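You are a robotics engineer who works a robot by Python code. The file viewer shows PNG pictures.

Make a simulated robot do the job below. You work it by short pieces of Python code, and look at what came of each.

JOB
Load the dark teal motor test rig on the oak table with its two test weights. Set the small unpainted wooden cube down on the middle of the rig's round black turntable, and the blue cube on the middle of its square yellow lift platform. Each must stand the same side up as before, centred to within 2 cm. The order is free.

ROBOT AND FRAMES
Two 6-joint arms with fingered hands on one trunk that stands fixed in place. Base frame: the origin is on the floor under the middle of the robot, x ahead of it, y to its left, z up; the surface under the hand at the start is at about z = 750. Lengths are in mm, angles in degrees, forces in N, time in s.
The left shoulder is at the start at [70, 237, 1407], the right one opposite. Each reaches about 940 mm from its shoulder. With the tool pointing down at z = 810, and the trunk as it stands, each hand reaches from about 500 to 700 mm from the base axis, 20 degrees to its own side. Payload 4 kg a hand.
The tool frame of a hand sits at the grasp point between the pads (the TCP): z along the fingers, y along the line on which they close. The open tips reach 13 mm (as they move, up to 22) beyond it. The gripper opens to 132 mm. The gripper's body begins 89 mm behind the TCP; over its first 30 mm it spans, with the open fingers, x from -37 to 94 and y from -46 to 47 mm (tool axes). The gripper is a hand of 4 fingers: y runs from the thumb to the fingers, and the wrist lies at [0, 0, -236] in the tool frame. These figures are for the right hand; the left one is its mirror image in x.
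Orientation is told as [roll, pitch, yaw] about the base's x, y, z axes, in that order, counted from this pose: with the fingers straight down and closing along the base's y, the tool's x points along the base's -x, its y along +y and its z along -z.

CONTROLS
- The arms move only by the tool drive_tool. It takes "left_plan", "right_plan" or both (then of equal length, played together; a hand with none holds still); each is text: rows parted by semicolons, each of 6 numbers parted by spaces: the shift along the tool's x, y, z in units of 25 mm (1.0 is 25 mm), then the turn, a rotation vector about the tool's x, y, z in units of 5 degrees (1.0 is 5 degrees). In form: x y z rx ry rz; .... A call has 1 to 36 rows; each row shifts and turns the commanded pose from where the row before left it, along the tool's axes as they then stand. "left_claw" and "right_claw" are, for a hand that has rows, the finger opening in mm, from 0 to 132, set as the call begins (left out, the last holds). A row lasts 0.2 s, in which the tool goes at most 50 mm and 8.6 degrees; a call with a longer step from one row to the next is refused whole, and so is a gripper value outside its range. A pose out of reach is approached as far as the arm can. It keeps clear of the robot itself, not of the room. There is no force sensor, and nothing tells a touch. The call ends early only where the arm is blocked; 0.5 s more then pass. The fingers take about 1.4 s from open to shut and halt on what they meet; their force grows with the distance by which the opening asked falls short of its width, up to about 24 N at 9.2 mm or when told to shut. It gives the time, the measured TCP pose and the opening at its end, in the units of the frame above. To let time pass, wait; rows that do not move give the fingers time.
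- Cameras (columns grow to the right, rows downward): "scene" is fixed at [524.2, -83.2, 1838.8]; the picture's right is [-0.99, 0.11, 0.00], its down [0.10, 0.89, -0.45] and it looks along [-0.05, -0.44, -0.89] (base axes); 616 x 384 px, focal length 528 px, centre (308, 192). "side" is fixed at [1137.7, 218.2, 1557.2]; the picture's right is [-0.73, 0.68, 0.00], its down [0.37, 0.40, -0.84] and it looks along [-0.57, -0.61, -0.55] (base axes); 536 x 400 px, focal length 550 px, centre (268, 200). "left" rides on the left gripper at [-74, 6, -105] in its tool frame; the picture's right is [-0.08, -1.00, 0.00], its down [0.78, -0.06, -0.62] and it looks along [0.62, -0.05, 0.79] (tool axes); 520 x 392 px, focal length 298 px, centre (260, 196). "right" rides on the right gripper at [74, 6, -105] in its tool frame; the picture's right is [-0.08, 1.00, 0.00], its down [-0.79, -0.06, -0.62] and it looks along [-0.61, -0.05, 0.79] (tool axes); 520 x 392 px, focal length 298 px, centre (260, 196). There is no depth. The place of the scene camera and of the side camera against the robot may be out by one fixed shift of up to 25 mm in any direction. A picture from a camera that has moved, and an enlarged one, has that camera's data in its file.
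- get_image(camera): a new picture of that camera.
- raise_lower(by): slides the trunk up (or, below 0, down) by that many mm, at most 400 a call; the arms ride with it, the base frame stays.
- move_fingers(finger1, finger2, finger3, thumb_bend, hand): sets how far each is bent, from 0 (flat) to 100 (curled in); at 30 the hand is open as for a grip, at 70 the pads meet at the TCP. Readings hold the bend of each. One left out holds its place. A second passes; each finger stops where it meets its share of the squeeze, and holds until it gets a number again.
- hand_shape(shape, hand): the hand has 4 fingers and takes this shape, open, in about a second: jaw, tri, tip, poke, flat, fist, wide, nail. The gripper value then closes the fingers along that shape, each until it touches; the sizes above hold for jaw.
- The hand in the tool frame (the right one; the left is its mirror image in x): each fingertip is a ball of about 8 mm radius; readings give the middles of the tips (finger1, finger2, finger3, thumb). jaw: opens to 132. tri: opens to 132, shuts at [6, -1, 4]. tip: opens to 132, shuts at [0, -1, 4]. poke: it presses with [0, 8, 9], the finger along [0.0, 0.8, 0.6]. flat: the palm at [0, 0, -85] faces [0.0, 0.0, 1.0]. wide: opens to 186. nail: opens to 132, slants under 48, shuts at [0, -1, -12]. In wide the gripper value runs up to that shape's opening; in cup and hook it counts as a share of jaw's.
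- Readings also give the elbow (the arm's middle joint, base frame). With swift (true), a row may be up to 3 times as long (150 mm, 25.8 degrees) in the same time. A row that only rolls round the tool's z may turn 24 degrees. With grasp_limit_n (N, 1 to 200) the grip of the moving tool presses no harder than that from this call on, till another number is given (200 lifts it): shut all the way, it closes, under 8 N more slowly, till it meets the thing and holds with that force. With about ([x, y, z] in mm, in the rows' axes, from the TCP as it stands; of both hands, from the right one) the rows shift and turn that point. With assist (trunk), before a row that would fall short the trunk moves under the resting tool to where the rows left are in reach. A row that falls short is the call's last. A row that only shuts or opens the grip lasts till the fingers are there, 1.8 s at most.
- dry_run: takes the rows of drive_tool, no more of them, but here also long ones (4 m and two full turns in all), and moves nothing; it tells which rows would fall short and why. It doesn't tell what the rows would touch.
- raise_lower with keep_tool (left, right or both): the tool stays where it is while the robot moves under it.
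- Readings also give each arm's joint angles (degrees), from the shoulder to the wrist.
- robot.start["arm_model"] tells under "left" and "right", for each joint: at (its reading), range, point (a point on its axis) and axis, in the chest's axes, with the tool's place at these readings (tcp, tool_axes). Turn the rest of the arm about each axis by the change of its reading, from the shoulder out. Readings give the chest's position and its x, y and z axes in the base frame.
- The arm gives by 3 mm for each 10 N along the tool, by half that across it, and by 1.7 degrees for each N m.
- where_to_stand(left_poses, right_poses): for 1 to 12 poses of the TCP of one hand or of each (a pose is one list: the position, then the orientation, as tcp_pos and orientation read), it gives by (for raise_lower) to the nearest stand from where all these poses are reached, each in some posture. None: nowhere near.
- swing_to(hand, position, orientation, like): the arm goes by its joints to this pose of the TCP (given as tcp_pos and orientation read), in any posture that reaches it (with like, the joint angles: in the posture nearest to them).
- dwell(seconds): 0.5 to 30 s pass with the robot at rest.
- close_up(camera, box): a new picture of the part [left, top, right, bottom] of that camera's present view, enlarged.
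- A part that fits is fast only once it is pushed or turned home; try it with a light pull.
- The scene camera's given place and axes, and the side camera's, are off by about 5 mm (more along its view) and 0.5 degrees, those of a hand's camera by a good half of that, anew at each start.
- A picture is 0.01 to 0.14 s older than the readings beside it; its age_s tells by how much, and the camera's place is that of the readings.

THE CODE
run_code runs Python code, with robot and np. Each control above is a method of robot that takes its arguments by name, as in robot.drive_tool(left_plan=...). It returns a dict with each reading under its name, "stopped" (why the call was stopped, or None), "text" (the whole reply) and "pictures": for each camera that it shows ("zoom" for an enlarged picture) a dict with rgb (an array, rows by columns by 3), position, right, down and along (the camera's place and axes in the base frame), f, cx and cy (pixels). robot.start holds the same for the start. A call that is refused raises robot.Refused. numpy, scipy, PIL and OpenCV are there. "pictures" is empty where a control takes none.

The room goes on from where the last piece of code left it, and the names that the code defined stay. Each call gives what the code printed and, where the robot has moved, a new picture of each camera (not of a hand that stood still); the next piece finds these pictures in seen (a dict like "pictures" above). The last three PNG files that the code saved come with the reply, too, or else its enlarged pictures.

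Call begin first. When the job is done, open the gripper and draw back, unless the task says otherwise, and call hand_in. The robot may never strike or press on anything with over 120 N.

Request:
begin()

```text
The code runs in /workdir/runs/start0.
clock: 0.0
left_tcp_pos: [697.4, 236.4, 950.0]
left_orientation: [0.1, 0.0, 0.0]
left_grip_width: 131.7
left_shape: jaw
left_bend: [30.0, 30.0, 30.0, 30.0]
left_fingertips: [[-23.0, 73.2, 5.5], [-0.8, 73.7, 5.0], [23.3, 73.3, 5.6], [-0.1, -75.8, 3.9]]
left_joint angles: [47.6, 0.0, 0.0, 47.5, 0.0, -95.1, 90.0]
left_elbow: [355.9, 238.6, 1188.4]
right_tcp_pos: [372.9, -571.6, 949.9]
right_orientation: [-0.1, 0.0, 0.0]
right_grip_width: 131.8
right_shape: jaw
right_bend: [30.0, 30.0, 30.0, 30.0]
right_fingertips: [[22.5, 74.2, 5.0], [0.2, 74.1, 5.0], [-22.9, 74.1, 4.7], [-0.3, -74.5, 2.9]]
right_joint angles: [-38.6, 93.0, 0.0, 99.0, -94.2, 51.5, 101.5]
right_elbow: [102.9, -596.0, 1403.6]
trunk travel left (down, up): [-890.0, 50.0]
chest position: [0.1, 0.0, 1406.1]
chest axes: [[1.0, 0.0001, -0.0003], [-0.0001, 1.0, 0.0001], [0.0003, -0.0001, 1.0]]
at 0 s; pictures: scene, right, left, side
```

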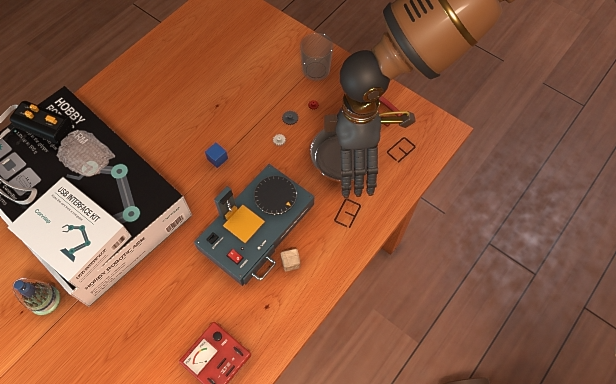

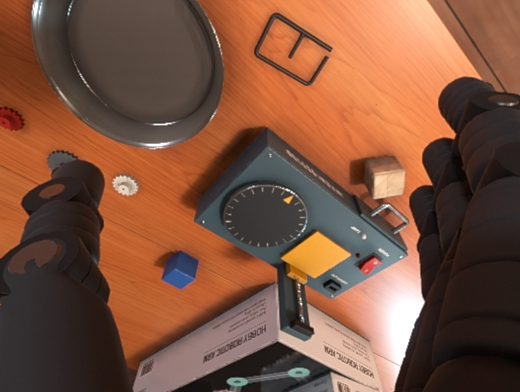

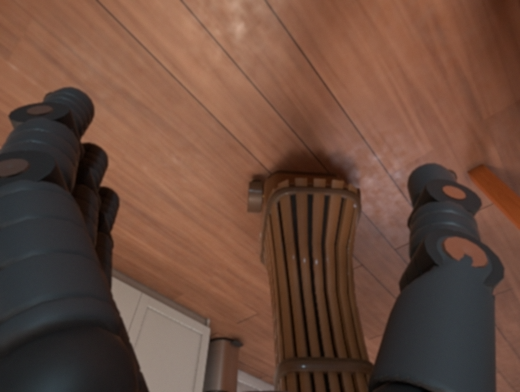

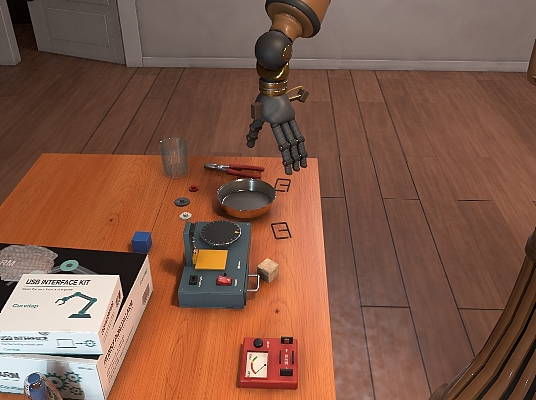

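```python
import json
for k,v in robot.start.items():
    if k not in('pictures','text'): print(k, v)
for k,p in robot.start['pictures'].items():
    print(k,{a:b for a,b in p.items() if a!='rgb'})
z1=robot.close_up(camera='scene',box=[180,130,330,290])
z2=robot.close_up(camera='side',box=[120,200,300,320])
z3=robot.close_up(camera='right',box=[150,120,430,340])
for z in (z1,z2,z3):
    p=z['pictures']['zoom']; print({a:b for a,b in p.items() if a!='rgb'},p['rgb'].shape)
```

```text
stopped None
clock 0.0
left_tcp_pos [697.4, 236.4, 950.0]
left_orientation [0.1, 0.0, 0.0]
left_grip_width 131.7
left_shape jaw
left_bend [30.0, 30.0, 30.0, 30.0]
left_fingertips [[-23.0, 73.2, 5.5], [-0.8, 73.7, 5.0], [23.3, 73.3, 5.6], [-0.1, -75.8, 3.9]]
left_joint angles [47.6, 0.0, 0.0, 47.5, 0.0, -95.1, 90.0]
left_elbow [355.9, 238.6, 1188.4]
right_tcp_pos [372.9, -571.6, 949.9]
right_orientation [-0.1, 0.0, 0.0]
right_grip_width 131.8
right_shape jaw
right_bend [30.0, 30.0, 30.0, 30.0]
right_fingertips [[22.5, 74.2, 5.0], [0.2, 74.1, 5.0], [-22.9, 74.1, 4.7], [-0.3, -74.5, 2.9]]
right_joint angles [-38.6, 93.0, 0.0, 99.0, -94.2, 51.5, 101.5]
right_elbow [102.9, -596.0, 1403.6]
trunk travel left (down, up) [-890.0, 50.0]
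chest position [0.1, 0.0, 1406.1]
chest axes [[1.0, 0.0001, -0.0003], [-0.0001, 1.0, 0.0001], [0.0003, -0.0001, 1.0]]
arm_model {'left': {'at': [47.57, 0.0, 0.0, 47.51, -0.01, -95.08, 89.99], 'range': [[-66.0, 170.0], [-23.0, 147.0], [0.0, 0.0], [2.0, 144.0], [-164.0, 164.0], [-115.0, 115.0], [-172.0, 172.0]], 'point': [[69.6, 163.9, 0.3], [69.6, 236.8, 0.3], [148.9, 236.8, -72.3], [355.2, 236.8, -218.4], [466.9, 236.8, -239.8], [698.3, 236.8, -219.2], [698.3, 236.8, -274.2]], 'axis': [[0.0, -1.0, 0.0001], [0.6745, 0.0001, 0.7383], [0.0, 0.0, 0.0], [0.0, -1.0, 0.0001], [-0.9961, 0.0, -0.0888], [0.0, -1.0, 0.0], [-0.0003, 0.0, 1.0]], 'slides': [False, False, False, False, False, False, False], 'tcp': [698.3, 236.9, -455.6], 'tool_axes': [[-1.0, 0.0001, -0.0003], [0.0001, 1.0, 0.0], [0.0003, 0.0, -1.0]]}, 'right': {'at': [-38.62, 92.97, 0.0, 98.99, -94.21, 51.48, 101.5], 'range': [[-66.0, 170.0], [-23.0, 147.0], [0.0, 0.0], [2.0, 144.0], [-164.0, 164.0], [-115.0, 115.0], [-172.0, 172.0]], 'point': [[69.6, -163.6, 0.3], [69.6, -236.6, 0.3], [73.0, -344.0, 4.7], [105.6, -594.5, -4.7], [194.2, -608.3, -74.5], [372.4, -572.1, -219.1], [372.4, -572.1, -274.1]], 'axis': [[0.0, -1.0, 0.0001], [-0.7815, 0.0001, 0.6239], [0.0, 0.0, 0.0], [0.623, 0.0519, 0.7805], [0.7669, 0.156, -0.6225], [-0.1994, 0.9799, -0.0001], [0.0003, 0.0, -1.0]], 'slides': [False, False, False, False, False, False, False], 'tcp': [372.4, -572.1, -455.5], 'tool_axes': [[-1.0, -0.0001, -0.0003], [-0.0001, 1.0, 0.0], [0.0003, 0.0, -1.0]]}}
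scene {'position': array([ 524.2,  -83.2, 1838.8]), 'right': array([-0.9937,  0.1124,  0.    ]), 'down': array([ 0.1005,  0.8888, -0.447 ]), 'along': array([-0.0502, -0.4442, -0.8945]), 'f': 527.5, 'cx': 308.0, 'cy': 192.0, 'age_s': 0.038}
right {'position': array([ 298.8, -567.3, 1055.5]), 'right': array([7.75e-02, 9.97e-01, 2.00e-04]), 'down': array([ 0.785 , -0.0612,  0.6165]), 'along': array([ 0.6147, -0.0476, -0.7873]), 'f': 298.1, 'cx': 260.0, 'cy': 196.0, 'age_s': 0.036}
left {'position': array([ 773.3,  243.9, 1056.8]), 'right': array([ 0.0773, -0.997 , -0.0011]), 'down': array([-0.7851, -0.0616,  0.6163]), 'along': array([-0.6146, -0.0467, -0.7874]), 'f': 298.1, 'cx': 260.0, 'cy': 196.0, 'age_s': 0.026}
side {'position': array([1137.7,  218.2, 1557.2]), 'right': array([-0.7335,  0.6797,  0.    ]), 'down': array([ 0.3716,  0.401 , -0.8373]), 'along': array([-0.5691, -0.6142, -0.5467]), 'f': 549.5, 'cx': 268.0, 'cy': 200.0, 'age_s': 0.022}
{'position': array([ 524.2,  -83.2, 1838.8]), 'right': array([-0.9937,  0.1124,  0.    ]), 'down': array([ 0.1005,  0.8888, -0.447 ]), 'along': array([-0.0502, -0.4442, -0.8945]), 'f': 1266.0, 'cx': 435.2, 'cy': 148.8, 'age_s': 0.038} (384, 616, 3)
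{'position': array([1137.7,  218.2, 1557.2]), 'right': array([-0.7335,  0.6797,  0.    ]), 'down': array([ 0.3716,  0.401 , -0.8373]), 'along': array([-0.5691, -0.6142, -0.5467]), 'f': 1636.3, 'cx': 440.7, 'cy': 21.3, 'age_s': 0.022} (400, 536, 3)
{'position': array([ 298.8, -567.3, 1055.5]), 'right': array([7.75e-02, 9.97e-01, 2.00e-04]), 'down': array([ 0.785 , -0.0612,  0.6165]), 'along': array([ 0.6147, -0.0476, -0.7873]), 'f': 531.2, 'cx': 206.5, 'cy': 135.4, 'age_s': 0.036} (392, 520, 3)
at 0 s; pictures: 002_zoom.png, 003_zoom.png, 004_zoom.png
```

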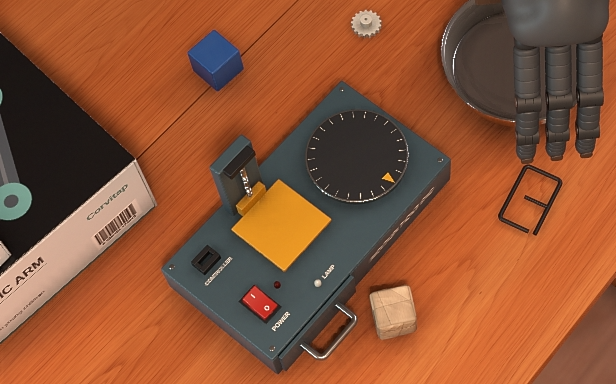

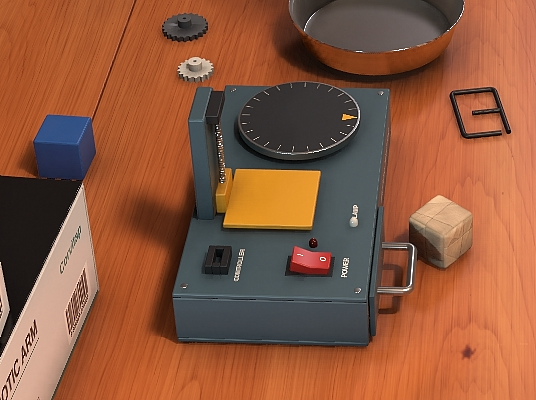

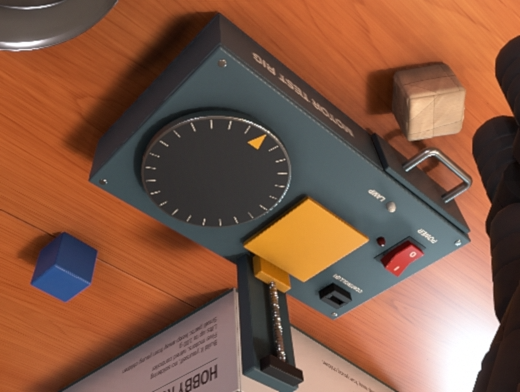

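```python
from PIL import Image
def ray(p,u,v):
    d=p['along']+p['right']*(u-p['cx'])/p['f']+p['down']*(v-p['cy'])/p['f']
    return np.array(p['position'],float),d/np.linalg.norm(d)
def atz(p,u,v,z):
    o,d=ray(p,u,v); return o+d*(z-o[2])/d[2]
def tri(*obs):
    A=np.zeros((3,3));b=np.zeros(3);R=[]
    for p,u,v in obs:
        o,d=ray(p,u,v);M=np.eye(3)-np.outer(d,d);A+=M;b+=M@o;R.append((o,M))
    x=np.linalg.solve(A,b)
    return x.round(1),[round(float(np.linalg.norm(M@(x-o))),1) for o,M in R]
def proj(p,X):
    d=np.array(X,float)-p['position'];z=d@p['along']
    return np.array([p['cx']+p['f']*(d@p['right'])/z,p['cy']+p['f']*(d@p['down'])/z])
def zoom(cam,box): return robot.close_up(camera=cam,box=box)['pictures']['zoom']
S0=z1['pictures']['zoom'];D0=z2['pictures']['zoom'];R0=z3['pictures']['zoom']
print('turn',tri((S0,357,155),(D0,298,118),(R0,216,170)))
print('yellow corners')
for a,b,c in [((280,180),(232,169),(307,196)),((331,218),(320,171),(369,239)),((284,269),(313,227),(304,283)),((232,229),(223,224),(244,245))]:
    print(tri((S0,*a),(D0,*b)), atz(R0,*c,815))
ws=zoom('scene',[265,240,315,280]);wd=zoom('side',[243,250,293,290]);wr=zoom('right',[350,145,420,210])
```

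```text
turn (array([ 532.3, -589.2,  808.5]), [8.5, 6.1, 14.2])
yellow corners
(array([ 608.3, -577.8,  811.9]), [0.1, 0.1]) [ 539.96600848 -522.33360645  815.        ]
(array([ 564.4, -532.9,  813.6]), [2.1, 2.1]) [ 584.19219036 -478.79579941  815.        ]
(array([ 607.9, -488.9,  813.4]), [3.0, 3.0]) [ 629.52605768 -521.07469521  815.        ]
(array([ 651.7, -532.6,  813.5]), [1.7, 1.7]) [ 583.76851151 -563.59970412  815.        ]
at 0 s; pictures: 005_zoom.png, 006_zoom.png, 007_zoom.png
```

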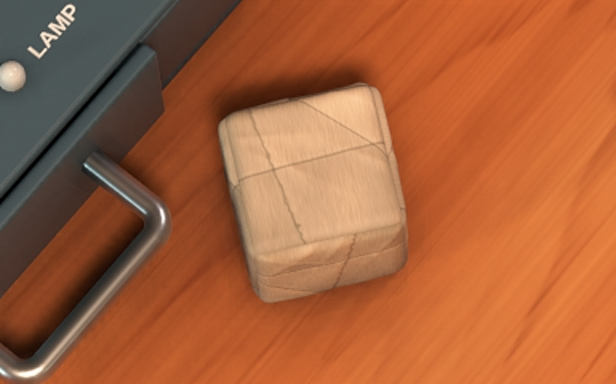

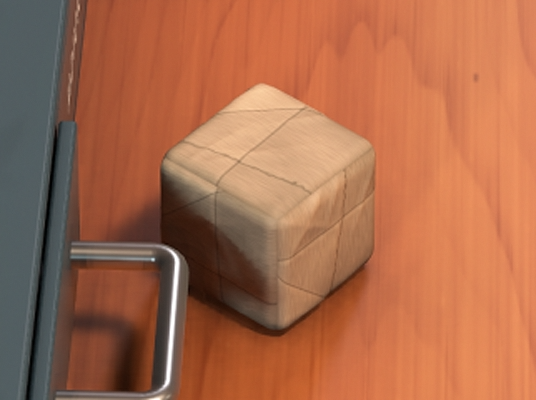

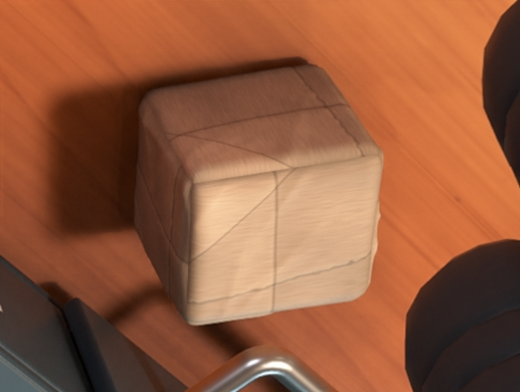

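```python
from scipy.optimize import least_squares
F={
'y1':[(S0,280,180),(D0,232,169),(R0,244,245)],
'y2':[(S0,331,218),(D0,320,171),(R0,307,196)],
'y3':[(S0,284,269),(D0,313,227),(R0,369,239)],
'y4':[(S0,232,229),(D0,223,224),(R0,304,283)],
'tt':[(S0,357,155),(D0,298,118),(R0,216,170)],
'arrow':[(S0,388,177),(D0,348,117),(R0,257,141)],
'scr1':[(S0,343,90),(D0,233,90),(R0,105,181)],
'scr2':[(S0,441,160),(D0,380,92),(R0,222,63)],
'scr3':[(S0,272,349),(D0,357,290),(R0,458,242)],
'scr4':[(S0,172,268),(D0,184,286),(R0,335,315)],
'lamp':[(S0,317,283),(D0,353,222),(R0,391,207)],
'wx':[(ws,275,169),(wd,237,165),(wr,274,277)],
}
def sh(p,s):
    q=dict(p);q['position']=p['position']+s;return q
def res(s):
    r=[]
    for k,o in F.items():
        oo=[(sh(o[0][0],s),)+o[0][1:],(sh(o[1][0],s),)+o[1][1:],o[2]]
        A=np.zeros((3,3));b=np.zeros(3);R=[]
        for p,u,v in oo:
            o_,d=ray(p,u,v);M=np.eye(3)-np.outer(d,d);A+=M;b+=M@o_;R.append((o_,M))
        x=np.linalg.solve(A,b)
        for o_,M in R:r+=list(M@(x-o_))
    return np.array(r)
sol=least_squares(res,np.zeros(3));SH=sol.x;print(SH,np.std(sol.fun))
def tr3(a,b,*c): return tri((sh(a[0],SH),)+a[1:],(sh(b[0],SH),)+b[1:],*c)
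for k,o in F.items(): print(k,tr3(*o))
print('wood top corners')
for a,b in [((222,115),(163,157)),((378,84),(261,83)),((402,222),(375,148)),((250,256),(277,220))]:
    print(tr3((ws,*a),(wd,*b)))
print('wood bottom',tr3((ws,263,302),(wd,279,335)))
print('handle',tr3((ws,165,215),(wd,178,252)))
print('column top',tr3((S0,240,136),(D0,211,88)),tr3((S0,210,164),(D0,189,117)))
bs=zoom('scene',[192,135,242,175]);bd=zoom('side',[117,222,167,262]);br=zoom('right',[145,238,215,300])
```

```text
[-14.72594516  12.71607346  -6.44494062] 0.8595884623058969
y1 (array([ 593.8, -564. ,  806.5]), [0.6, 0.5, 0.6])
y2 (array([ 549.3, -520.7,  806.2]), [2.3, 2.0, 0.4])
y3 (array([ 593.2, -476. ,  807.3]), [3.0, 3.1, 0.1])
y4 (array([ 637.4, -519.5,  808.4]), [1.4, 2.2, 0.9])
tt (array([ 521.4, -579.4,  807.7]), [2.0, 0.8, 1.3])
arrow (array([ 495.9, -552.5,  811.4]), [2.1, 2.2, 0.2])
scr1 (array([ 529.7, -651.7,  801.1]), [1.3, 1.3, 0.2])
scr2 (array([ 447.3, -570. ,  801.4]), [0.7, 1.0, 0.4])
scr3 (array([ 608.6, -409.2,  801.5]), [1.5, 1.7, 0.3])
scr4 (array([ 691.2, -491.3,  802.3]), [1.4, 2.1, 0.7])
lamp (array([ 566.5, -463. ,  803.4]), [1.6, 1.8, 0.3])
wx (array([ 511.5, -440.6,  788.4]), [1.7, 1.4, 0.4])
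wood top corners
(array([ 521.7, -453.9,  788.4]), [2.0, 2.0])
(array([ 487.6, -458.7,  786.6]), [1.2, 1.2])
(array([ 485.4, -425.8,  787.4]), [1.8, 1.8])
(array([ 518.6, -421.1,  789.6]), [1.9, 1.9])
wood bottom (array([ 517.2, -421.7,  756. ]), [1.7, 1.7])
handle (array([ 535.9, -434.1,  782.9]), [2.5, 2.5])
column top (array([ 613.6, -561.3,  893.2]), [6.0, 6.0]) (array([ 641.7, -543. ,  890.3]), [2.4, 2.4])
at 0 s; pictures: 008_zoom.png, 009_zoom.png, 010_zoom.png
```

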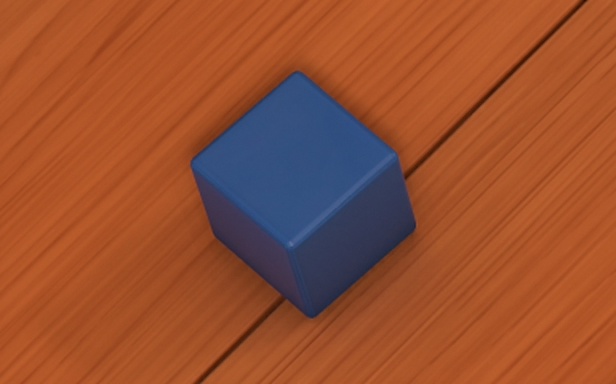

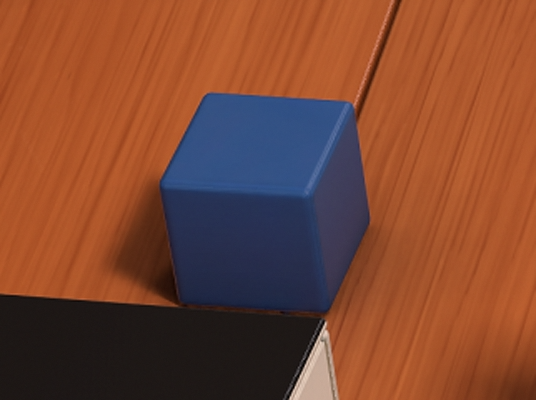

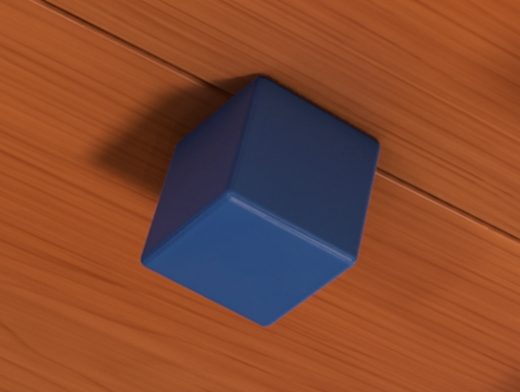

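```python
BC=[]
for a,b,c in [((192,162),(162,187),(266,325)),((297,72),(206,95),(142,261)),((398,156),(353,104),(231,194)),((291,245),(309,195),(357,260))]:
    r=tr3((bs,*a),(bd,*b),(br,*c));print(r);BC.append(r[0])
print('bottom',tr3((bs,312,317),(bd,329,311),(br,379,143)),tr3((bs,416,228),(bd,369,221),(br,261,76)))
BC=np.array(BC);print(BC.mean(0),[ (np.linalg.norm(BC[i]-BC[i-1]).round(1),np.degrees(np.arctan2(*(BC[i]-BC[i-1])[[1,0]])).round(1)) for i in range(4)])
print('box corner',tr3((S0,135,158),(D0,83,181),(R0,237,290)))
P=robot.start['pictures']
print('glass',tr3((P['scene'],317,45),(P['side'],173,143)))
print('pan',tr3((P['scene'],340,155),(P['side'],246,194)))
for pose in ([503,-440,770,0,0,0],[503,-440,770,0,0,90],[503,-440,770,0,0,-90],[521,-579,825,0,0,0],[521,-579,825,0,0,-45],[593,-520,825,0,0,-45],[593,-520,825,0,0,45],[620,-690,770,0,0,-45],[620,-690,770,0,0,45],[620,-690,850,0,0,-45]):
    r=robot.where_to_stand(right_poses=[pose]);print(pose,r['text'])
```

```text
(array([ 673.8, -715.1,  789.6]), [2.1, 2.6, 0.6])
(array([ 647.9, -737.8,  789.6]), [1.8, 2.0, 0.2])
(array([ 624.9, -711.1,  790.1]), [1.8, 2.0, 0.3])
(array([ 651. , -688.9,  789.8]), [2.4, 2.3, 0.4])
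bottom (array([ 650.9, -688.8,  755.9]), [2.2, 2.4, 0.2]) (array([ 625.1, -711.5,  755.6]), [1.7, 2.1, 0.4])
[ 649.4   -713.225  789.775] [(np.float64(34.7), np.float64(-49.0)), (np.float64(34.4), np.float64(-138.8)), (np.float64(35.2), np.float64(130.7)), (np.float64(34.3), np.float64(40.4))]
box corner (array([ 697.7, -590.3,  808.2]), [24.6, 22.7, 36.9])
glass (array([ 387.5, -952.6,  847.4]), [0.5, 0.5])
pan (array([ 369.5, -664.4,  805.9]), [0.4, 0.4])
[503, -440, 770, 0, 0, 0] by: -100.0
[503, -440, 770, 0, 0, 90] by: -100.0
[503, -440, 770, 0, 0, -90] by: -100.0
[521, -579, 825, 0, 0, 0] by: -300.0
[521, -579, 825, 0, 0, -45] by: -300.0
[593, -520, 825, 0, 0, -45] by: -300.0
[593, -520, 825, 0, 0, 45] by: -300.0
[620, -690, 770, 0, 0, -45] by: None
[620, -690, 770, 0, 0, 45] by: None
[620, -690, 850, 0, 0, -45] by: None
at 0 s; pictures: scene, side
```

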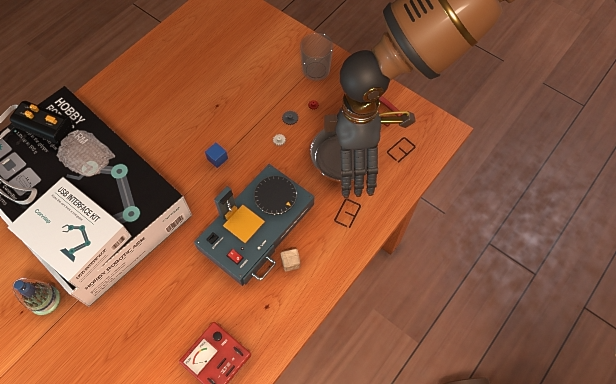

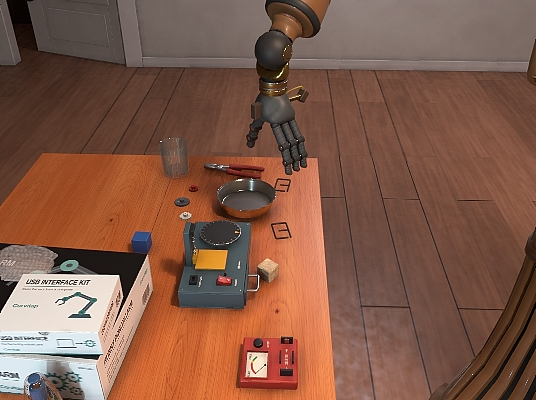

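```python
from scipy.spatial.transform import Rotation as Ro
RZ=np.diag([-1.,1,-1])
def Rm(o): return Ro.from_euler('xyz',o,degrees=True).as_matrix()@RZ
def eul(R): return Ro.from_matrix(R@RZ).as_euler('xyz',degrees=True)
AM=robot.start['arm_model']['right']
def fk(q,cz):
    R=np.eye(3);t=np.zeros(3);pts=[]
    for i in range(7):
        a=np.array(AM['axis'][i]);p=np.array(AM['point'][i])
        pts.append(R@p+t+[0,0,cz])
        if np.linalg.norm(a)<.5: continue
        Ri=Ro.from_rotvec(a/np.linalg.norm(a)*np.radians(q[i]-AM['at'][i])).as_matrix()
        t=R@(p-Ri@p)+t;R=R@Ri
    return R@np.array(AM['tcp'])+t+[0,0,cz],R@np.array(AM['tool_axes']).T,pts
IDX=[0,1,3,4,5,6];LO=np.array(AM['range'])[IDX,0];HI=np.array(AM['range'])[IDX,1]
def ik(pos,ori,cz,q0):
    Rt=Rm(ori)
    def f(x):
        q=np.zeros(7);q[IDX]=x;p,R,_=fk(q,cz)
        return np.r_[p-pos,Ro.from_matrix(R@Rt.T).as_rotvec()*300]
    s=least_squares(f,np.clip(np.array(q0,float)[IDX],LO+.1,HI-.1),bounds=(LO,HI))
    q=np.zeros(7);q[IDX]=s.x
    return q,np.linalg.norm(s.fun)
for t in (10,15,20,25,30):
    for o in ([0,-t,-49],[0,t,131]):
        r=robot.where_to_stand(right_poses=[[649,-713,773]+o,[649,-713,880]+o]);print(o,r['text'])
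q0=AM['at']
for cz in (1106,1056,1006):
  for t in (15,20,25):
    for o in ([0,-t,-49],[0,t,131]):
        qq=list(q0); 
        if o[2]>0: qq[6]=-30
        q,e=ik(np.array([649,-713,773]),o,cz,qq);print(cz,o,q.round(0),round(e,1),fk(q,cz)[2][3].round(0))
for uv in [(473,128),(283,384)]: print(atz(sh(P['scene'],SH),*uv,755))
print('box',tr3((S0,135,158),(D0,83,181)))
```

```text
[0, -10, -49] by: None
[0, 10, 131] by: None
[0, -15, -49] by: None
[0, 15, 131] by: None
[0, -20, -49] by: None
[0, 20, 131] by: None
[0, -25, -49] by: -300.0
[0, 25, 131] by: -300.0
[0, -30, -49] by: -300.0
[0, 30, 131] by: -300.0
1106 [0, -15, -49] [-66. 136.   0.  54. -28.  38. 114.] 39.2 [ 317. -486. 1182.]
1106 [0, 15, 131] [-66. 136.   0.  54. -28.  38. -66.] 39.1 [ 317. -486. 1182.]
1106 [0, -20, -49] [-66. 136.   0.  56. -32.  33. 119.] 28.2 [ 318. -485. 1183.]
1106 [0, 20, 131] [-66. 136.   0.  56. -32.  33. -61.] 28.1 [ 318. -485. 1183.]
1106 [0, -25, -49] [-66. 136.   0.  58. -39.  28. 125.] 18.5 [ 318. -485. 1183.]
1106 [0, 25, 131] [-66. 136.   0.  58. -39.  28. -55.] 18.5 [ 318. -485. 1183.]
1056 [0, -15, -49] [-66. 137.   0.  46. -24.  47. 111.] 20.3 [ 323. -479. 1135.]
1056 [0, 15, 131] [-66. 137.   0.  47. -24.  47. -69.] 20.3 [ 323. -479. 1135.]
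1056 [0, -20, -49] [-66. 138.   0.  48. -27.  42. 114.] 7.7 [ 324. -478. 1135.]
1056 [0, 20, 131] [-66. 138.   0.  48. -27.  42. -66.] 7.6 [ 324. -478. 1135.]
1056 [0, -25, -49] [-65. 137.   0.  52. -34.  36. 120.] 0.0 [ 321. -480. 1141.]
1056 [0, 25, 131] [-65. 137.   0.  53. -34.  36. -60.] 0.0 [ 321. -480. 1141.]
1006 [0, -15, -49] [-66. 139.   0.  39. -21.  55. 108.] 7.2 [ 328. -473. 1087.]
1006 [0, 15, 131] [-66. 139.   0.  39. -21.  55. -72.] 7.1 [ 328. -473. 1087.]
1006 [0, -20, -49] [-63. 138.   0.  45. -28.  48. 113.] 0.0 [ 321. -476. 1100.]
1006 [0, 20, 131] [-63. 138.   0.  45. -28.  48. -67.] 0.0 [ 321. -476. 1101.]
1006 [0, -25, -49] [-58. 137.   0.  54. -38.  40. 121.] 0.0 [ 307. -482. 1118.]
1006 [0, 25, 131] [-58. 137.   0.  54. -38.  40. -59.] 0.0 [ 307. -483. 1118.]
[  30.94828165 -733.2022479   755.        ]
[ 543.58713575 -198.9071769   755.        ]
box (array([ 710.7, -574.2,  854.2]), [2.4, 2.4])
at 0 s; pictures: scene, side
```

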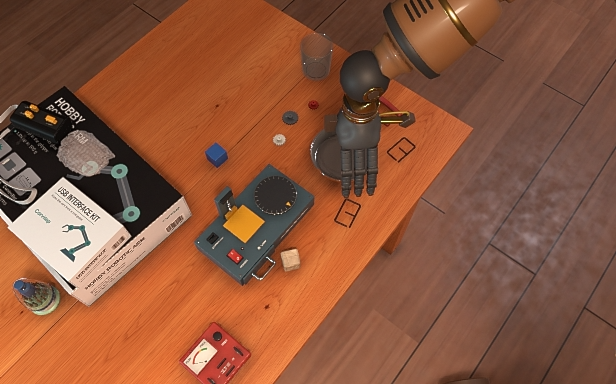

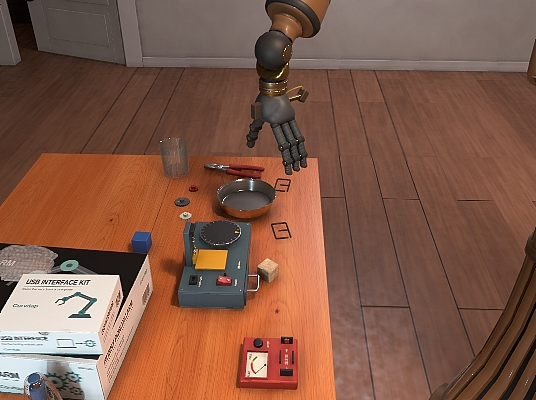

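```python
rng=np.random.default_rng(0)
def allik(pos,o,cz,n=14):
    out=[]
    for i in range(n):
        q0=np.zeros(7);q0[IDX]=rng.uniform(LO,HI)
        if i==0:q0=np.array(AM['at'])
        q,e=ik(np.array(pos,float),o,cz,q0)
        if e<1 and not any(np.abs(q-u).max()<3 for u in out): out.append(q)
    return out
for name,pos,o in [('pick',[649,-713,773],[0,28,131]),('lift',[649,-713,900],[0,28,131]),('over',[593,-520,930],[0,28,135]),('place',[593,-520,828],[0,28,135])]:
    for cz in (1106,1056,1006):
        print(name,cz)
        for q in allik(pos,o,cz,8): print('   ',q.round(0),fk(q,cz)[2][3].round(0))
```

```text
pick 1106
    [  43.   42.    0.   54. -161.   77.  -65.] [ 273. -477.  932.]
    [ 43.  42.   0.  54.  19. -77. 115.] [ 273. -477.  932.]
pick 1056
    [-62. 137.   0.  57. -42.  31. -53.] [ 315. -483. 1149.]
    [ 46.  43.   0.  57.  19. -83. 114.] [ 278. -483.  897.]
    [-62. 137.   0.  57. 138. -31. 127.] [ 315. -483. 1149.]
pick 1006
    [-56. 136.   0.  58. -46.  36. -53.] [ 300. -486. 1126.]
    [ 50.  44.   0.  58.  18. -89. 113.] [ 287. -486.  865.]
    [  50.   44.    0.   58. -162.   89.  -67.] [ 287. -486.  865.]
lift 1106
    [-52. 136.   0.  59. -47.  39. -53.] [ 292. -487. 1238.]
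    [-52. 136.   0.  59. 133. -39. 127.] [ 292. -487. 1238.]
    [ 53.  44.   0.  59.  17. -91. 112.] [ 293. -487.  977.]
lift 1056
    [-48. 136.   0.  58. -47.  44. -55.] [ 281. -485. 1208.]
    [ 59.  44.   0.  58.  14. -96. 110.] [ 308. -485.  951.]
    [-48. 136.   0.  58. 133. -44. 125.] [ 281. -485. 1208.]
lift 1006
    [-44. 137.   0.  55. -46.  50. -57.] [ 274. -480. 1174.]
    [  67.   43.    0.   55.   10. -100.  107.] [ 324. -480.  931.]
over 1106
    [-29. 140.   0. 102. -81.  41. -10.] [ 232. -466. 1331.]
    [-29. 140.   0. 102.  99. -41. 170.] [ 232. -466. 1331.]
over 1056
    [-24. 141.   0. 100. -74.  45. -17.] [ 212. -460. 1299.]
over 1006
    [-20. 143.   0.  98. -67.  49. -24.] [ 196. -451. 1266.]
    [-20. 143.   0.  98. 113. -49. 156.] [ 196. -451. 1266.]
place 1106
    [-43. 141.   0. 101. -95.  32.   6.] [ 282. -462. 1288.]
    [  25.   39.    0.  101. -160.  104.  -46.] [ 217. -462.  868.]
place 1056
    [-36. 140.   0. 102. -88.  36.  -3.] [ 256. -467. 1261.]
    [  31.   40.    0.  102.   21. -111.  132.] [ 237. -467.  836.]
place 1006
    [-30. 140.   0. 102. -81.  41. -10.] [ 232. -466. 1230.]
    [-30. 140.   0. 102.  99. -41. 170.] [ 232. -466. 1230.]
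at 0 s; pictures: none, as the robot has not moved
```

```python
from scipy.spatial.transform import Slerp
ST=dict(robot.start)
def upd(r):
    global ST
    ST.update({k:v for k,v in r.items() if k not in('pictures','text')});return r
def show(h='right'):
    print('t',ST['clock'],ST['stopped'],ST[h+'_tcp_pos'],ST[h+'_orientation'],'w',ST[h+'_grip_width'],'q',ST[h+'_joint angles'],'chest',ST['chest position'][2])
def rows_to(way,h='right',step=25,ang=6):
    p=np.array(ST[h+'_tcp_pos'],float);R=Rm(ST[h+'_orientation']);rows=[]
    for pos,o in way:
        pos=np.array(pos,float);Rt=Rm(o) if o is not None else R
        rv=Ro.from_matrix(R.T@Rt).as_rotvec()
        n=max(1,int(np.ceil(max(np.linalg.norm(pos-p)/step,np.degrees(np.linalg.norm(rv))/ang))))
        dp=(pos-p)/n;dR=Ro.from_rotvec(rv/n).as_matrix()
        for i in range(n):
            rows.append(np.r_[R.T@dp/25,np.degrees(rv/n)/5]);R=R@dR
        p=pos
    return rows
def txt(rows): return '; '.join(' '.join('%.4f'%x for x in r) for r in rows)
def go(way,h='right',step=25,ang=6,claw=None,dry=False,**kw):
    rows=rows_to(way,h,step,ang)
    if dry:
        print(robot.dry_run(**{h+'_plan':txt(rows)})['text']);return
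    for i in range(0,len(rows),36):
        a={h+'_plan':txt(rows[i:i+36])};a.update(kw)
        if claw is not None:a[h+'_claw']=claw
        r=upd(robot.drive_tool(**a))
        if r['stopped']: print('STOPPED',r['text']);break
    show(h);return r
go([([760,236,1030],[0,-45,0])],'left')
for s in ('tri','tip'):
    r=upd(robot.hand_shape(shape=s,hand='right'));print(s,r['right_fingertips'],r['right_bend'],r['right_grip_width'])
    r=upd(robot.drive_tool(right_plan='0 0 0 0 0 0',right_claw=35));print(s,r['right_fingertips'],r['right_bend'],r['right_grip_width'])
```

```text
t 2.1 None [760.6, 237.0, 1030.7] [-0.1, -44.9, -0.2] w 131.7 q [27.7, 0.1, 0.0, 83.5, 0.2, -66.3, 89.8] chest 1406.1
tri [[22.5, 74.2, 5.0], [0.2, 74.1, 5.0], [-23.0, 101.0, -11.7], [0.2, -75.9, 4.1]] [30.0, 30.0, 2.0, 28.0] 131.9
tri [[23.2, 24.0, 4.9], [-0.6, 23.5, 5.1], [-22.2, 101.9, -11.8], [0.2, -27.7, 2.5]] [60.0, 60.0, 1.0, 59.0] 35.3
tip [[22.6, 99.3, -8.8], [0.5, 71.1, 5.6], [-22.7, 102.9, -12.7], [-0.1, -72.4, 5.2]] [4.0, 31.0, 1.0, 32.0] 132.0
tip [[23.6, 101.9, -12.1], [-0.1, 24.3, 4.9], [-23.4, 100.7, -11.6], [-0.2, -26.5, 2.6]] [1.0, 60.0, 2.0, 59.0] 34.5
at 9 s; pictures: scene, right, left, side
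```

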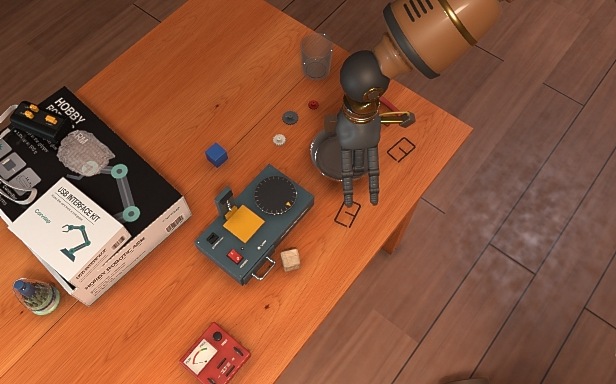

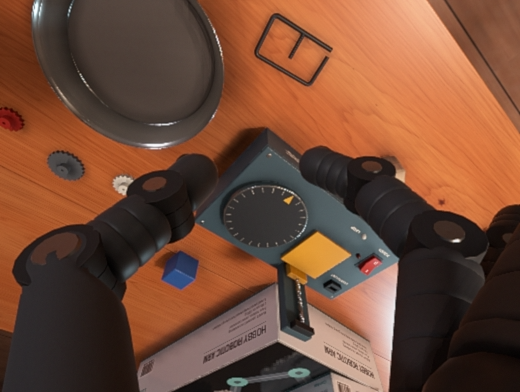

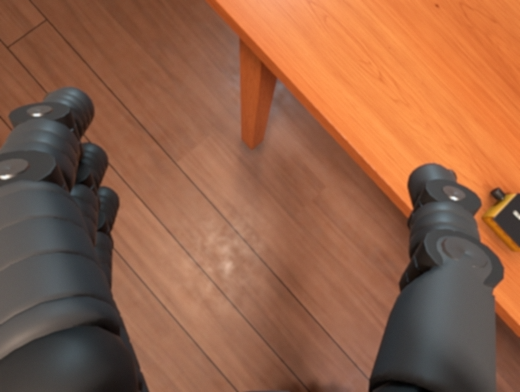

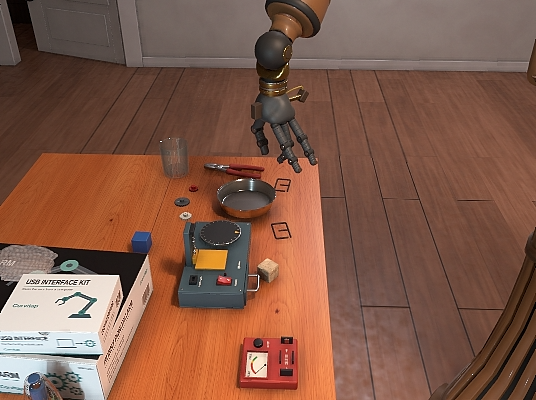

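```python
go([([680,340,1280],[0,-75,10])],'left',step=35)
q=np.array(ST['right_joint angles'])
for cz in (1406,1300,1200,1100,1030):
    q,e=ik(np.array([590,-640,980]),[0,27,131],cz,q if cz<1406 else [-50,110,0,80,-90,30,-20]);print(cz,q.round(0),round(e,1))
for cz in (1406,1300,1200,1100,1030):
    q,e=ik(np.array([540,-600,980]),[0,15,131],cz,q if cz<1406 else [-50,110,0,80,-90,30,-20]);print(cz,q.round(0),round(e,1))
go([([400,-572,1000],[0,0,40]),([540,-600,980],[0,15,131])],dry=True)
```

```text
t 11.6 None [677.9, 340.2, 1281.9] [-0.5, -74.9, 10.6] w 131.7 q [20.4, 17.8, 0.0, 122.1, 0.9, -68.9, 106.9] chest 1406.1
1406 [-66. 135.   0.  80. -93.  17.   0.] 18.9
1300 [-51. 131.   0.  83. -83.  28. -15.] 0.0
1200 [-36. 128.   0.  86. -79.  41. -24.] 0.0
1100 [-25. 130.   0.  84. -72.  51. -33.] 0.0
1030 [-21. 134.   0.  80. -65.  57. -40.] 0.0
1406 [-64. 134.   0.  82. -62.  22. -30.] 0.0
1300 [-44. 126.   0.  89. -71.  38. -28.] 0.0
1200 [-29. 124.   0.  91. -71.  52. -32.] 0.0
1100 [-19. 127.   0.  88. -65.  62. -37.] 0.0
1030 [-15. 132.   0.  84. -58.  68. -43.] 0.0
right hand would fall short: row 3 (row 3: the arm can't take that pose from this posture; short by 4.0 mm and 3.0 degrees; another posture of the arm reaches the last pose; with assist the robot looks for a place from which the rows are in reach)
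right fingertips at the last pose, as now bent (base frame): [[475.0, -682.0, 999.0], [522.0, -618.0, 977.0], [447.0, -648.0, 986.0], [561.0, -584.0, 979.0]]
at 12 s; pictures: scene, left, side
```

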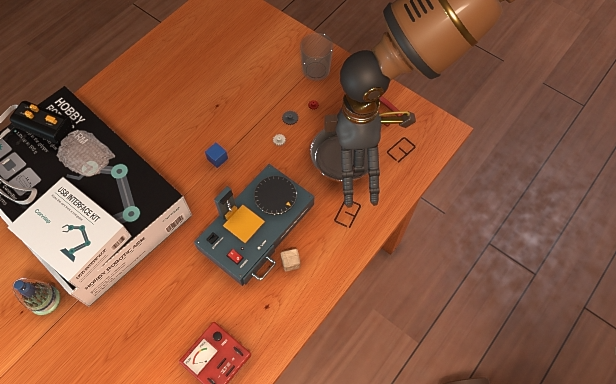

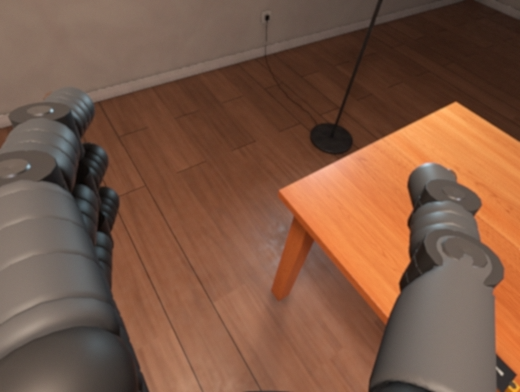

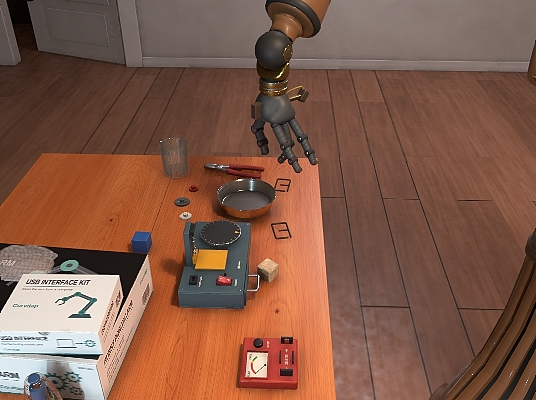

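```python
def sim(way,cz=None,step=25,ang=6):
    cz=cz or ST['chest position'][2]
    q=np.array(ST['right_joint angles'],float);p=np.array(ST['right_tcp_pos'],float);R=Rm(ST['right_orientation'])
    for i,r in enumerate(rows_to(way,'right',step,ang)):
        p=p+R@r[:3]*25;R=R@Ro.from_rotvec(np.radians(r[3:]*5)).as_matrix()
        q,e=ik(p,eul(R),cz,q);print(i,p.round(0),q.round(0),round(e,1))
way=[([430,-550,960],[0,0,0]),([480,-550,990],[0,10,131])]
sim(way,step=15);go(way,dry=True,step=15)
```

```text
0 [ 384. -567.  952.] [-47. 104.   0.  98. -85.  41. 102.] 0.0
1 [ 396. -563.  954.] [-51. 109.   0.  97. -80.  38. 102.] 0.0
2 [ 407. -559.  956.] [-53. 114.   0.  96. -75.  35. 100.] 0.0
3 [ 418. -554.  958.] [-55. 117.   0.  95. -70.  33.  99.] 0.0
4 [ 430. -550.  960.] [-56. 120.   0.  94. -66.  32.  97.] 0.0
5 [ 432. -550.  961.] [-57. 121.   0.  94. -66.  32.  92.] 0.0
6 [ 435. -550.  963.] [-57. 122.   0.  94. -66.  32.  87.] 0.0
7 [ 437. -550.  964.] [-57. 123.   0.  94. -66.  32.  82.] 0.0
8 [ 439. -550.  965.] [-57. 123.   0.  94. -67.  32.  77.] 0.0
9 [ 441. -550.  967.] [-57. 124.   0.  94. -67.  32.  72.] 0.0
10 [ 444. -550.  968.] [-57. 124.   0.  94. -68.  32.  67.] 0.0
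11 [ 446. -550.  970.] [-57. 125.   0.  95. -69.  32.  62.] 0.0
12 [ 448. -550.  971.] [-57. 125.   0.  95. -70.  31.  57.] 0.0
13 [ 450. -550.  972.] [-57. 126.   0.  95. -71.  31.  53.] 0.0
14 [ 453. -550.  974.] [-57. 126.   0.  95. -72.  31.  48.] 0.0
15 [ 455. -550.  975.] [-57. 126.   0.  95. -73.  31.  43.] 0.0
16 [ 457. -550.  976.] [-56. 126.   0.  96. -74.  31.  38.] 0.0
17 [ 460. -550.  978.] [-56. 126.   0.  96. -75.  31.  34.] 0.0
18 [ 462. -550.  979.] [-56. 126.   0.  96. -76.  31.  29.] 0.0
19 [ 464. -550.  980.] [-56. 126.   0.  96. -77.  30.  24.] 0.0
20 [ 466. -550.  982.] [-56. 126.   0.  96. -78.  30.  19.] 0.0
21 [ 469. -550.  983.] [-55. 126.   0.  97. -79.  30.  13.] 0.0
22 [ 471. -550.  985.] [-55. 126.   0.  97. -80.  30.   8.] 0.0
23 [ 473. -550.  986.] [-55. 126.   0.  97. -80.  29.   3.] 0.0
24 [ 475. -550.  987.] [-55. 126.   0.  97. -81.  29.  -3.] 0.0
25 [ 478. -550.  989.] [-54. 126.   0.  97. -81.  29.  -8.] 0.0
26 [ 480. -550.  990.] [-54. 126.   0.  97. -82.  29. -14.] 0.0
every row is in reach
right fingertips at the last pose, as now bent (base frame): [[417.0, -633.0, 1007.0], [462.0, -568.0, 986.0], [388.0, -598.0, 998.0], [501.0, -533.0, 988.0]]
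at 12 s; pictures: scene, side
```

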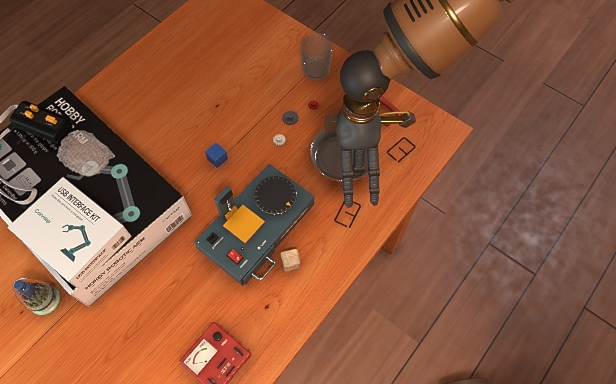

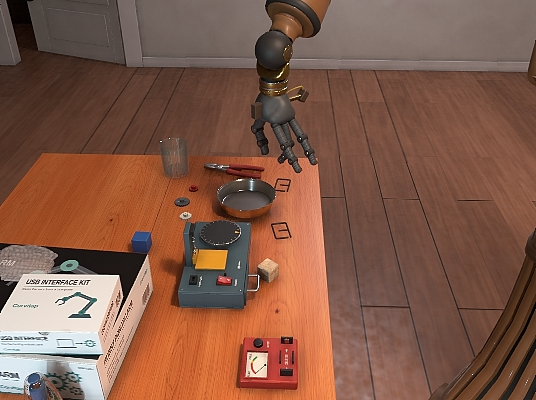

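```python
r=go(way,step=15,claw=80)
if ST['right_joint angles'][1]>110:
    r=upd(robot.raise_lower(by=-150,keep_tool='right'));show();show('left')
    go([([560,-610,980],[0,22,131])],step=15)
```

```text
t 17.3 None [482.1, -550.2, 990.3] [0.0, 10.0, 131.0] w 78.8 q [2.8, 54.5, 0.0, 97.1, -133.1, 91.1, -35.8] chest 1406.0
at 17 s; pictures: scene, right, side
```

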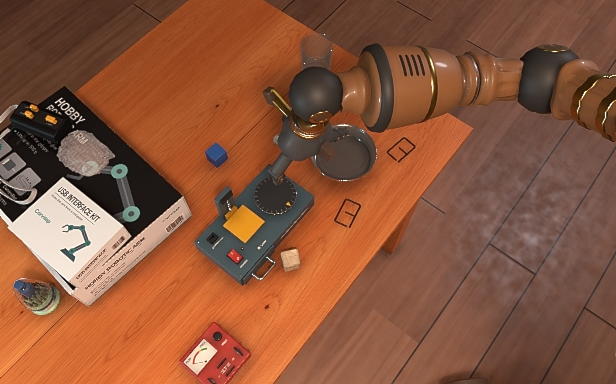

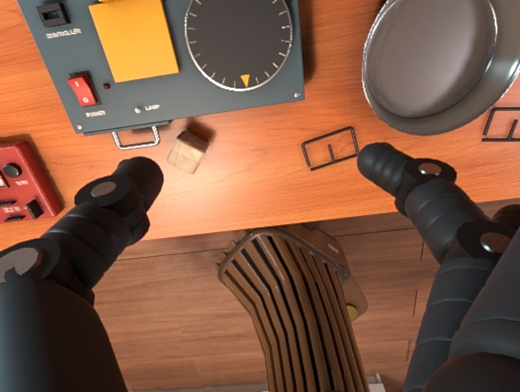

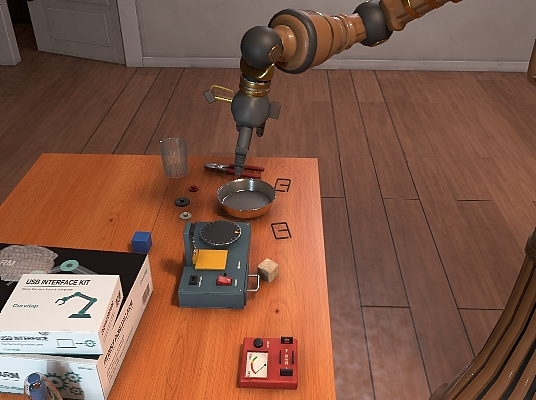

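```python
R1=zoom('right',[60,0,320,196])
print({a:b for a,b in R1.items() if a!='rgb'})
qc=np.array(ST['right_joint angles'])
for t in (24,27,30):
  for cz in (1180,1140,1100):
    print(t,cz)
    for name,pos,o in [('pick',[649,-713,775],[0,t,131]),('lift',[649,-713,900],[0,t,131]),('over',[593,-520,900],[0,t,135]),('place',[593,-520,828],[0,t,135])]:
        q,e=ik(np.array(pos),o,cz,qc);print('    ',name,q.round(0),round(e,1),fk(q,cz)[2][3].round(0))
```

```text
{'position': array([ 511.9, -595.8, 1106.4]), 'right': array([-0.8012, -0.5982, -0.0143]), 'down': array([-0.5333,  0.7029,  0.4708]), 'along': array([-0.2715,  0.3849, -0.8822]), 'f': 596.2, 'cx': 400.0, 'cy': 392.0, 'age_s': 0.041}
24 1180
     pick [  47.   39.    0.   38. -163.   69.  -69.] 0.0 [ 295. -460. 1011.]
     lift [  51.   43.    0.   51. -162.   86.  -69.] 0.0 [ 294. -479. 1037.]
     over [  28.   39.    0.   98. -157.  107.  -48.] 0.0 [ 227. -461.  947.]
     place [  21.   36.    0.   94. -160.   98.  -47.] 0.0 [ 204. -449.  923.]
24 1140
     pick [  47.   40.    0.   44. -162.   75.  -68.] 0.0 [ 290. -468.  975.]
     lift [  54.   43.    0.   52. -163.   90.  -70.] 0.0 [ 300. -481. 1012.]
     over [  32.   39.    0.   99. -157.  112.  -48.] 0.0 [ 242. -464.  922.]
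     place [  25.   38.    0.   97. -159.  103.  -47.] 0.0 [ 216. -457.  896.]
24 1100
     pick [  48.   41.    0.   48. -162.   80.  -68.] 0.0 [ 290. -474.  944.]
     lift [  58.   44.    0.   53. -164.   94.  -71.] 2.8 [ 306. -483.  988.]
     over [  36.   41.    0.   99. -155.  115.  -49.] 5.7 [ 255. -469.  898.]
     place [  28.   39.    0.   98. -157.  108.  -48.] 0.0 [ 230. -462.  870.]
27 1180
     pick [  42.   39.    0.   44. -163.   68.  -66.] 0.0 [ 281. -462.  996.]
     lift [  47.   43.    0.   56. -161.   84.  -66.] 0.0 [ 282. -482. 1025.]
     over [  26.   39.    0.  100. -159.  105.  -47.] 0.0 [ 219. -462.  943.]
     place [  20.   36.    0.   96. -162.   96.  -46.] 0.0 [ 196. -448.  918.]
27 1140
     pick [  43.   41.    0.   49. -162.   74.  -66.] 0.0 [ 277. -470.  962.]
     lift [  51.   44.    0.   57. -162.   89.  -67.] 0.0 [ 289. -485. 1000.]
     over [  30.   40.    0.  101. -158.  110.  -48.] 0.0 [ 235. -466.  917.]
     place [  23.   38.    0.   99. -160.  101.  -46.] 0.0 [ 208. -457.  891.]
27 1100
     pick [  44.   42.    0.   53. -161.   79.  -66.] 0.0 [ 277. -477.  932.]
     lift [  55.   44.    0.   57. -164.   93.  -69.] 0.0 [ 299. -485.  977.]
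     over [  35.   40.    0.  101. -158.  115.  -49.] 0.0 [ 253. -466.  893.]
     place [  26.   39.    0.  100. -159.  106.  -47.] 0.0 [ 222. -463.  865.]
30 1180
     pick [  39.   39.    0.   48. -163.   66.  -64.] 0.0 [ 268. -464.  984.]
     lift [  44.   44.    0.   60. -161.   83.  -64.] 0.0 [ 271. -485. 1015.]
     over [  24.   39.    0.  102. -161.  103.  -46.] 0.0 [ 211. -462.  938.]
     place [  18.   36.    0.   98. -164.   94.  -45.] 1.9 [ 186. -450.  915.]
30 1140
     pick [  39.   41.    0.   53. -162.   72.  -64.] 0.0 [ 265. -473.  952.]
     lift [  47.   45.    0.   61. -162.   87.  -65.] 0.0 [ 278. -488.  990.]
     over [  28.   40.    0.  103. -160.  108.  -47.] 0.0 [ 227. -467.  913.]
     place [  21.   38.    0.  101. -163.   99.  -45.] 0.0 [ 200. -456.  887.]
30 1100
     pick [  41.   43.    0.   57. -161.   77.  -64.] 0.0 [ 266. -480.  922.]
     lift [  51.   45.    0.   61. -163.   91.  -67.] 0.0 [ 288. -489.  966.]
     over [  33.   40.    0.  103. -160.  113.  -48.] 0.0 [ 245. -468.  888.]
     place [  25.   39.    0.  102. -161.  104.  -46.] 0.0 [ 214. -463.  861.]
at 17 s; pictures: 046_zoom.png
```

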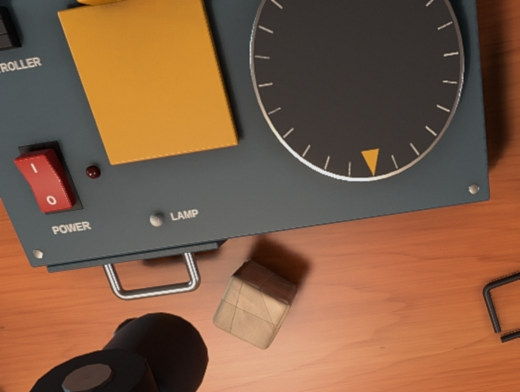

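```python
print('y2',tri((R0,307,196),(R1,238,145)),'y3',tri((R0,369,239),(R1,112,164)),'y4',tri((R0,304,283),(R1,63,9)))
print('arrow',tri((R0,257,141),(R1,371,160)),'scr2',tri((R0,222,63),(R1,474,189)),'scr3',tri((R0,458,242),(R1,38,254)),'lamp',tri((R0,391,207),(R1,156,219)))
go([([540,-590,1000],[0,20,131])],step=15)
r=upd(robot.raise_lower(by=-120,keep_tool='right'));show()
go([([600,-656,960],[0,24,131])],step=15)
r=upd(robot.raise_lower(by=1170-ST['chest position'][2],keep_tool='right'));show();show('left')
```

```text
y2 (array([ 560.7, -519.8,  793.9]), [1.4, 1.4]) y3 (array([ 606.3, -474. ,  795.5]), [2.3, 2.3]) y4 (array([ 648.8, -521.6,  800. ]), [3.4, 3.4])
arrow (array([ 504.8, -553.7,  799.9]), [1.6, 1.6]) scr2 (array([ 454.5, -572.3,  789. ]), [1.9, 1.9]) scr3 (array([ 621.2, -404.9,  790.1]), [2.1, 2.1]) lamp (array([ 577.7, -461.1,  791.9]), [2.3, 2.3])
t 18.7 None [538.5, -590.3, 1000.0] [0.0, 20.0, 131.2] w 78.8 q [11.1, 48.3, 0.0, 89.5, -146.5, 87.3, -42.6] chest 1406.0
t 21.0 None [538.3, -589.8, 1000.4] [0.0, 20.0, 131.2] w 78.8 q [18.1, 56.6, 0.0, 96.6, -137.7, 99.4, -39.8] chest 1289.9
t 22.8 None [600.5, -657.8, 958.0] [-0.1, 23.6, 130.9] w 78.8 q [29.2, 46.9, 0.0, 74.6, -151.8, 88.9, -54.8] chest 1289.9
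t 25.3 None [601.3, -656.3, 959.6] [-0.1, 23.7, 131.0] w 78.8 q [41.0, 49.3, 0.0, 78.0, -151.8, 103.0, -57.6] chest 1168.0
t 25.3 None [679.8, 338.6, 1041.5] [-0.3, -74.9, 10.5] w 131.7 q [20.5, 17.8, 0.0, 121.9, 0.9, -68.8, 106.8] chest 1168.0
at 25 s; pictures: scene, right, left, side
```

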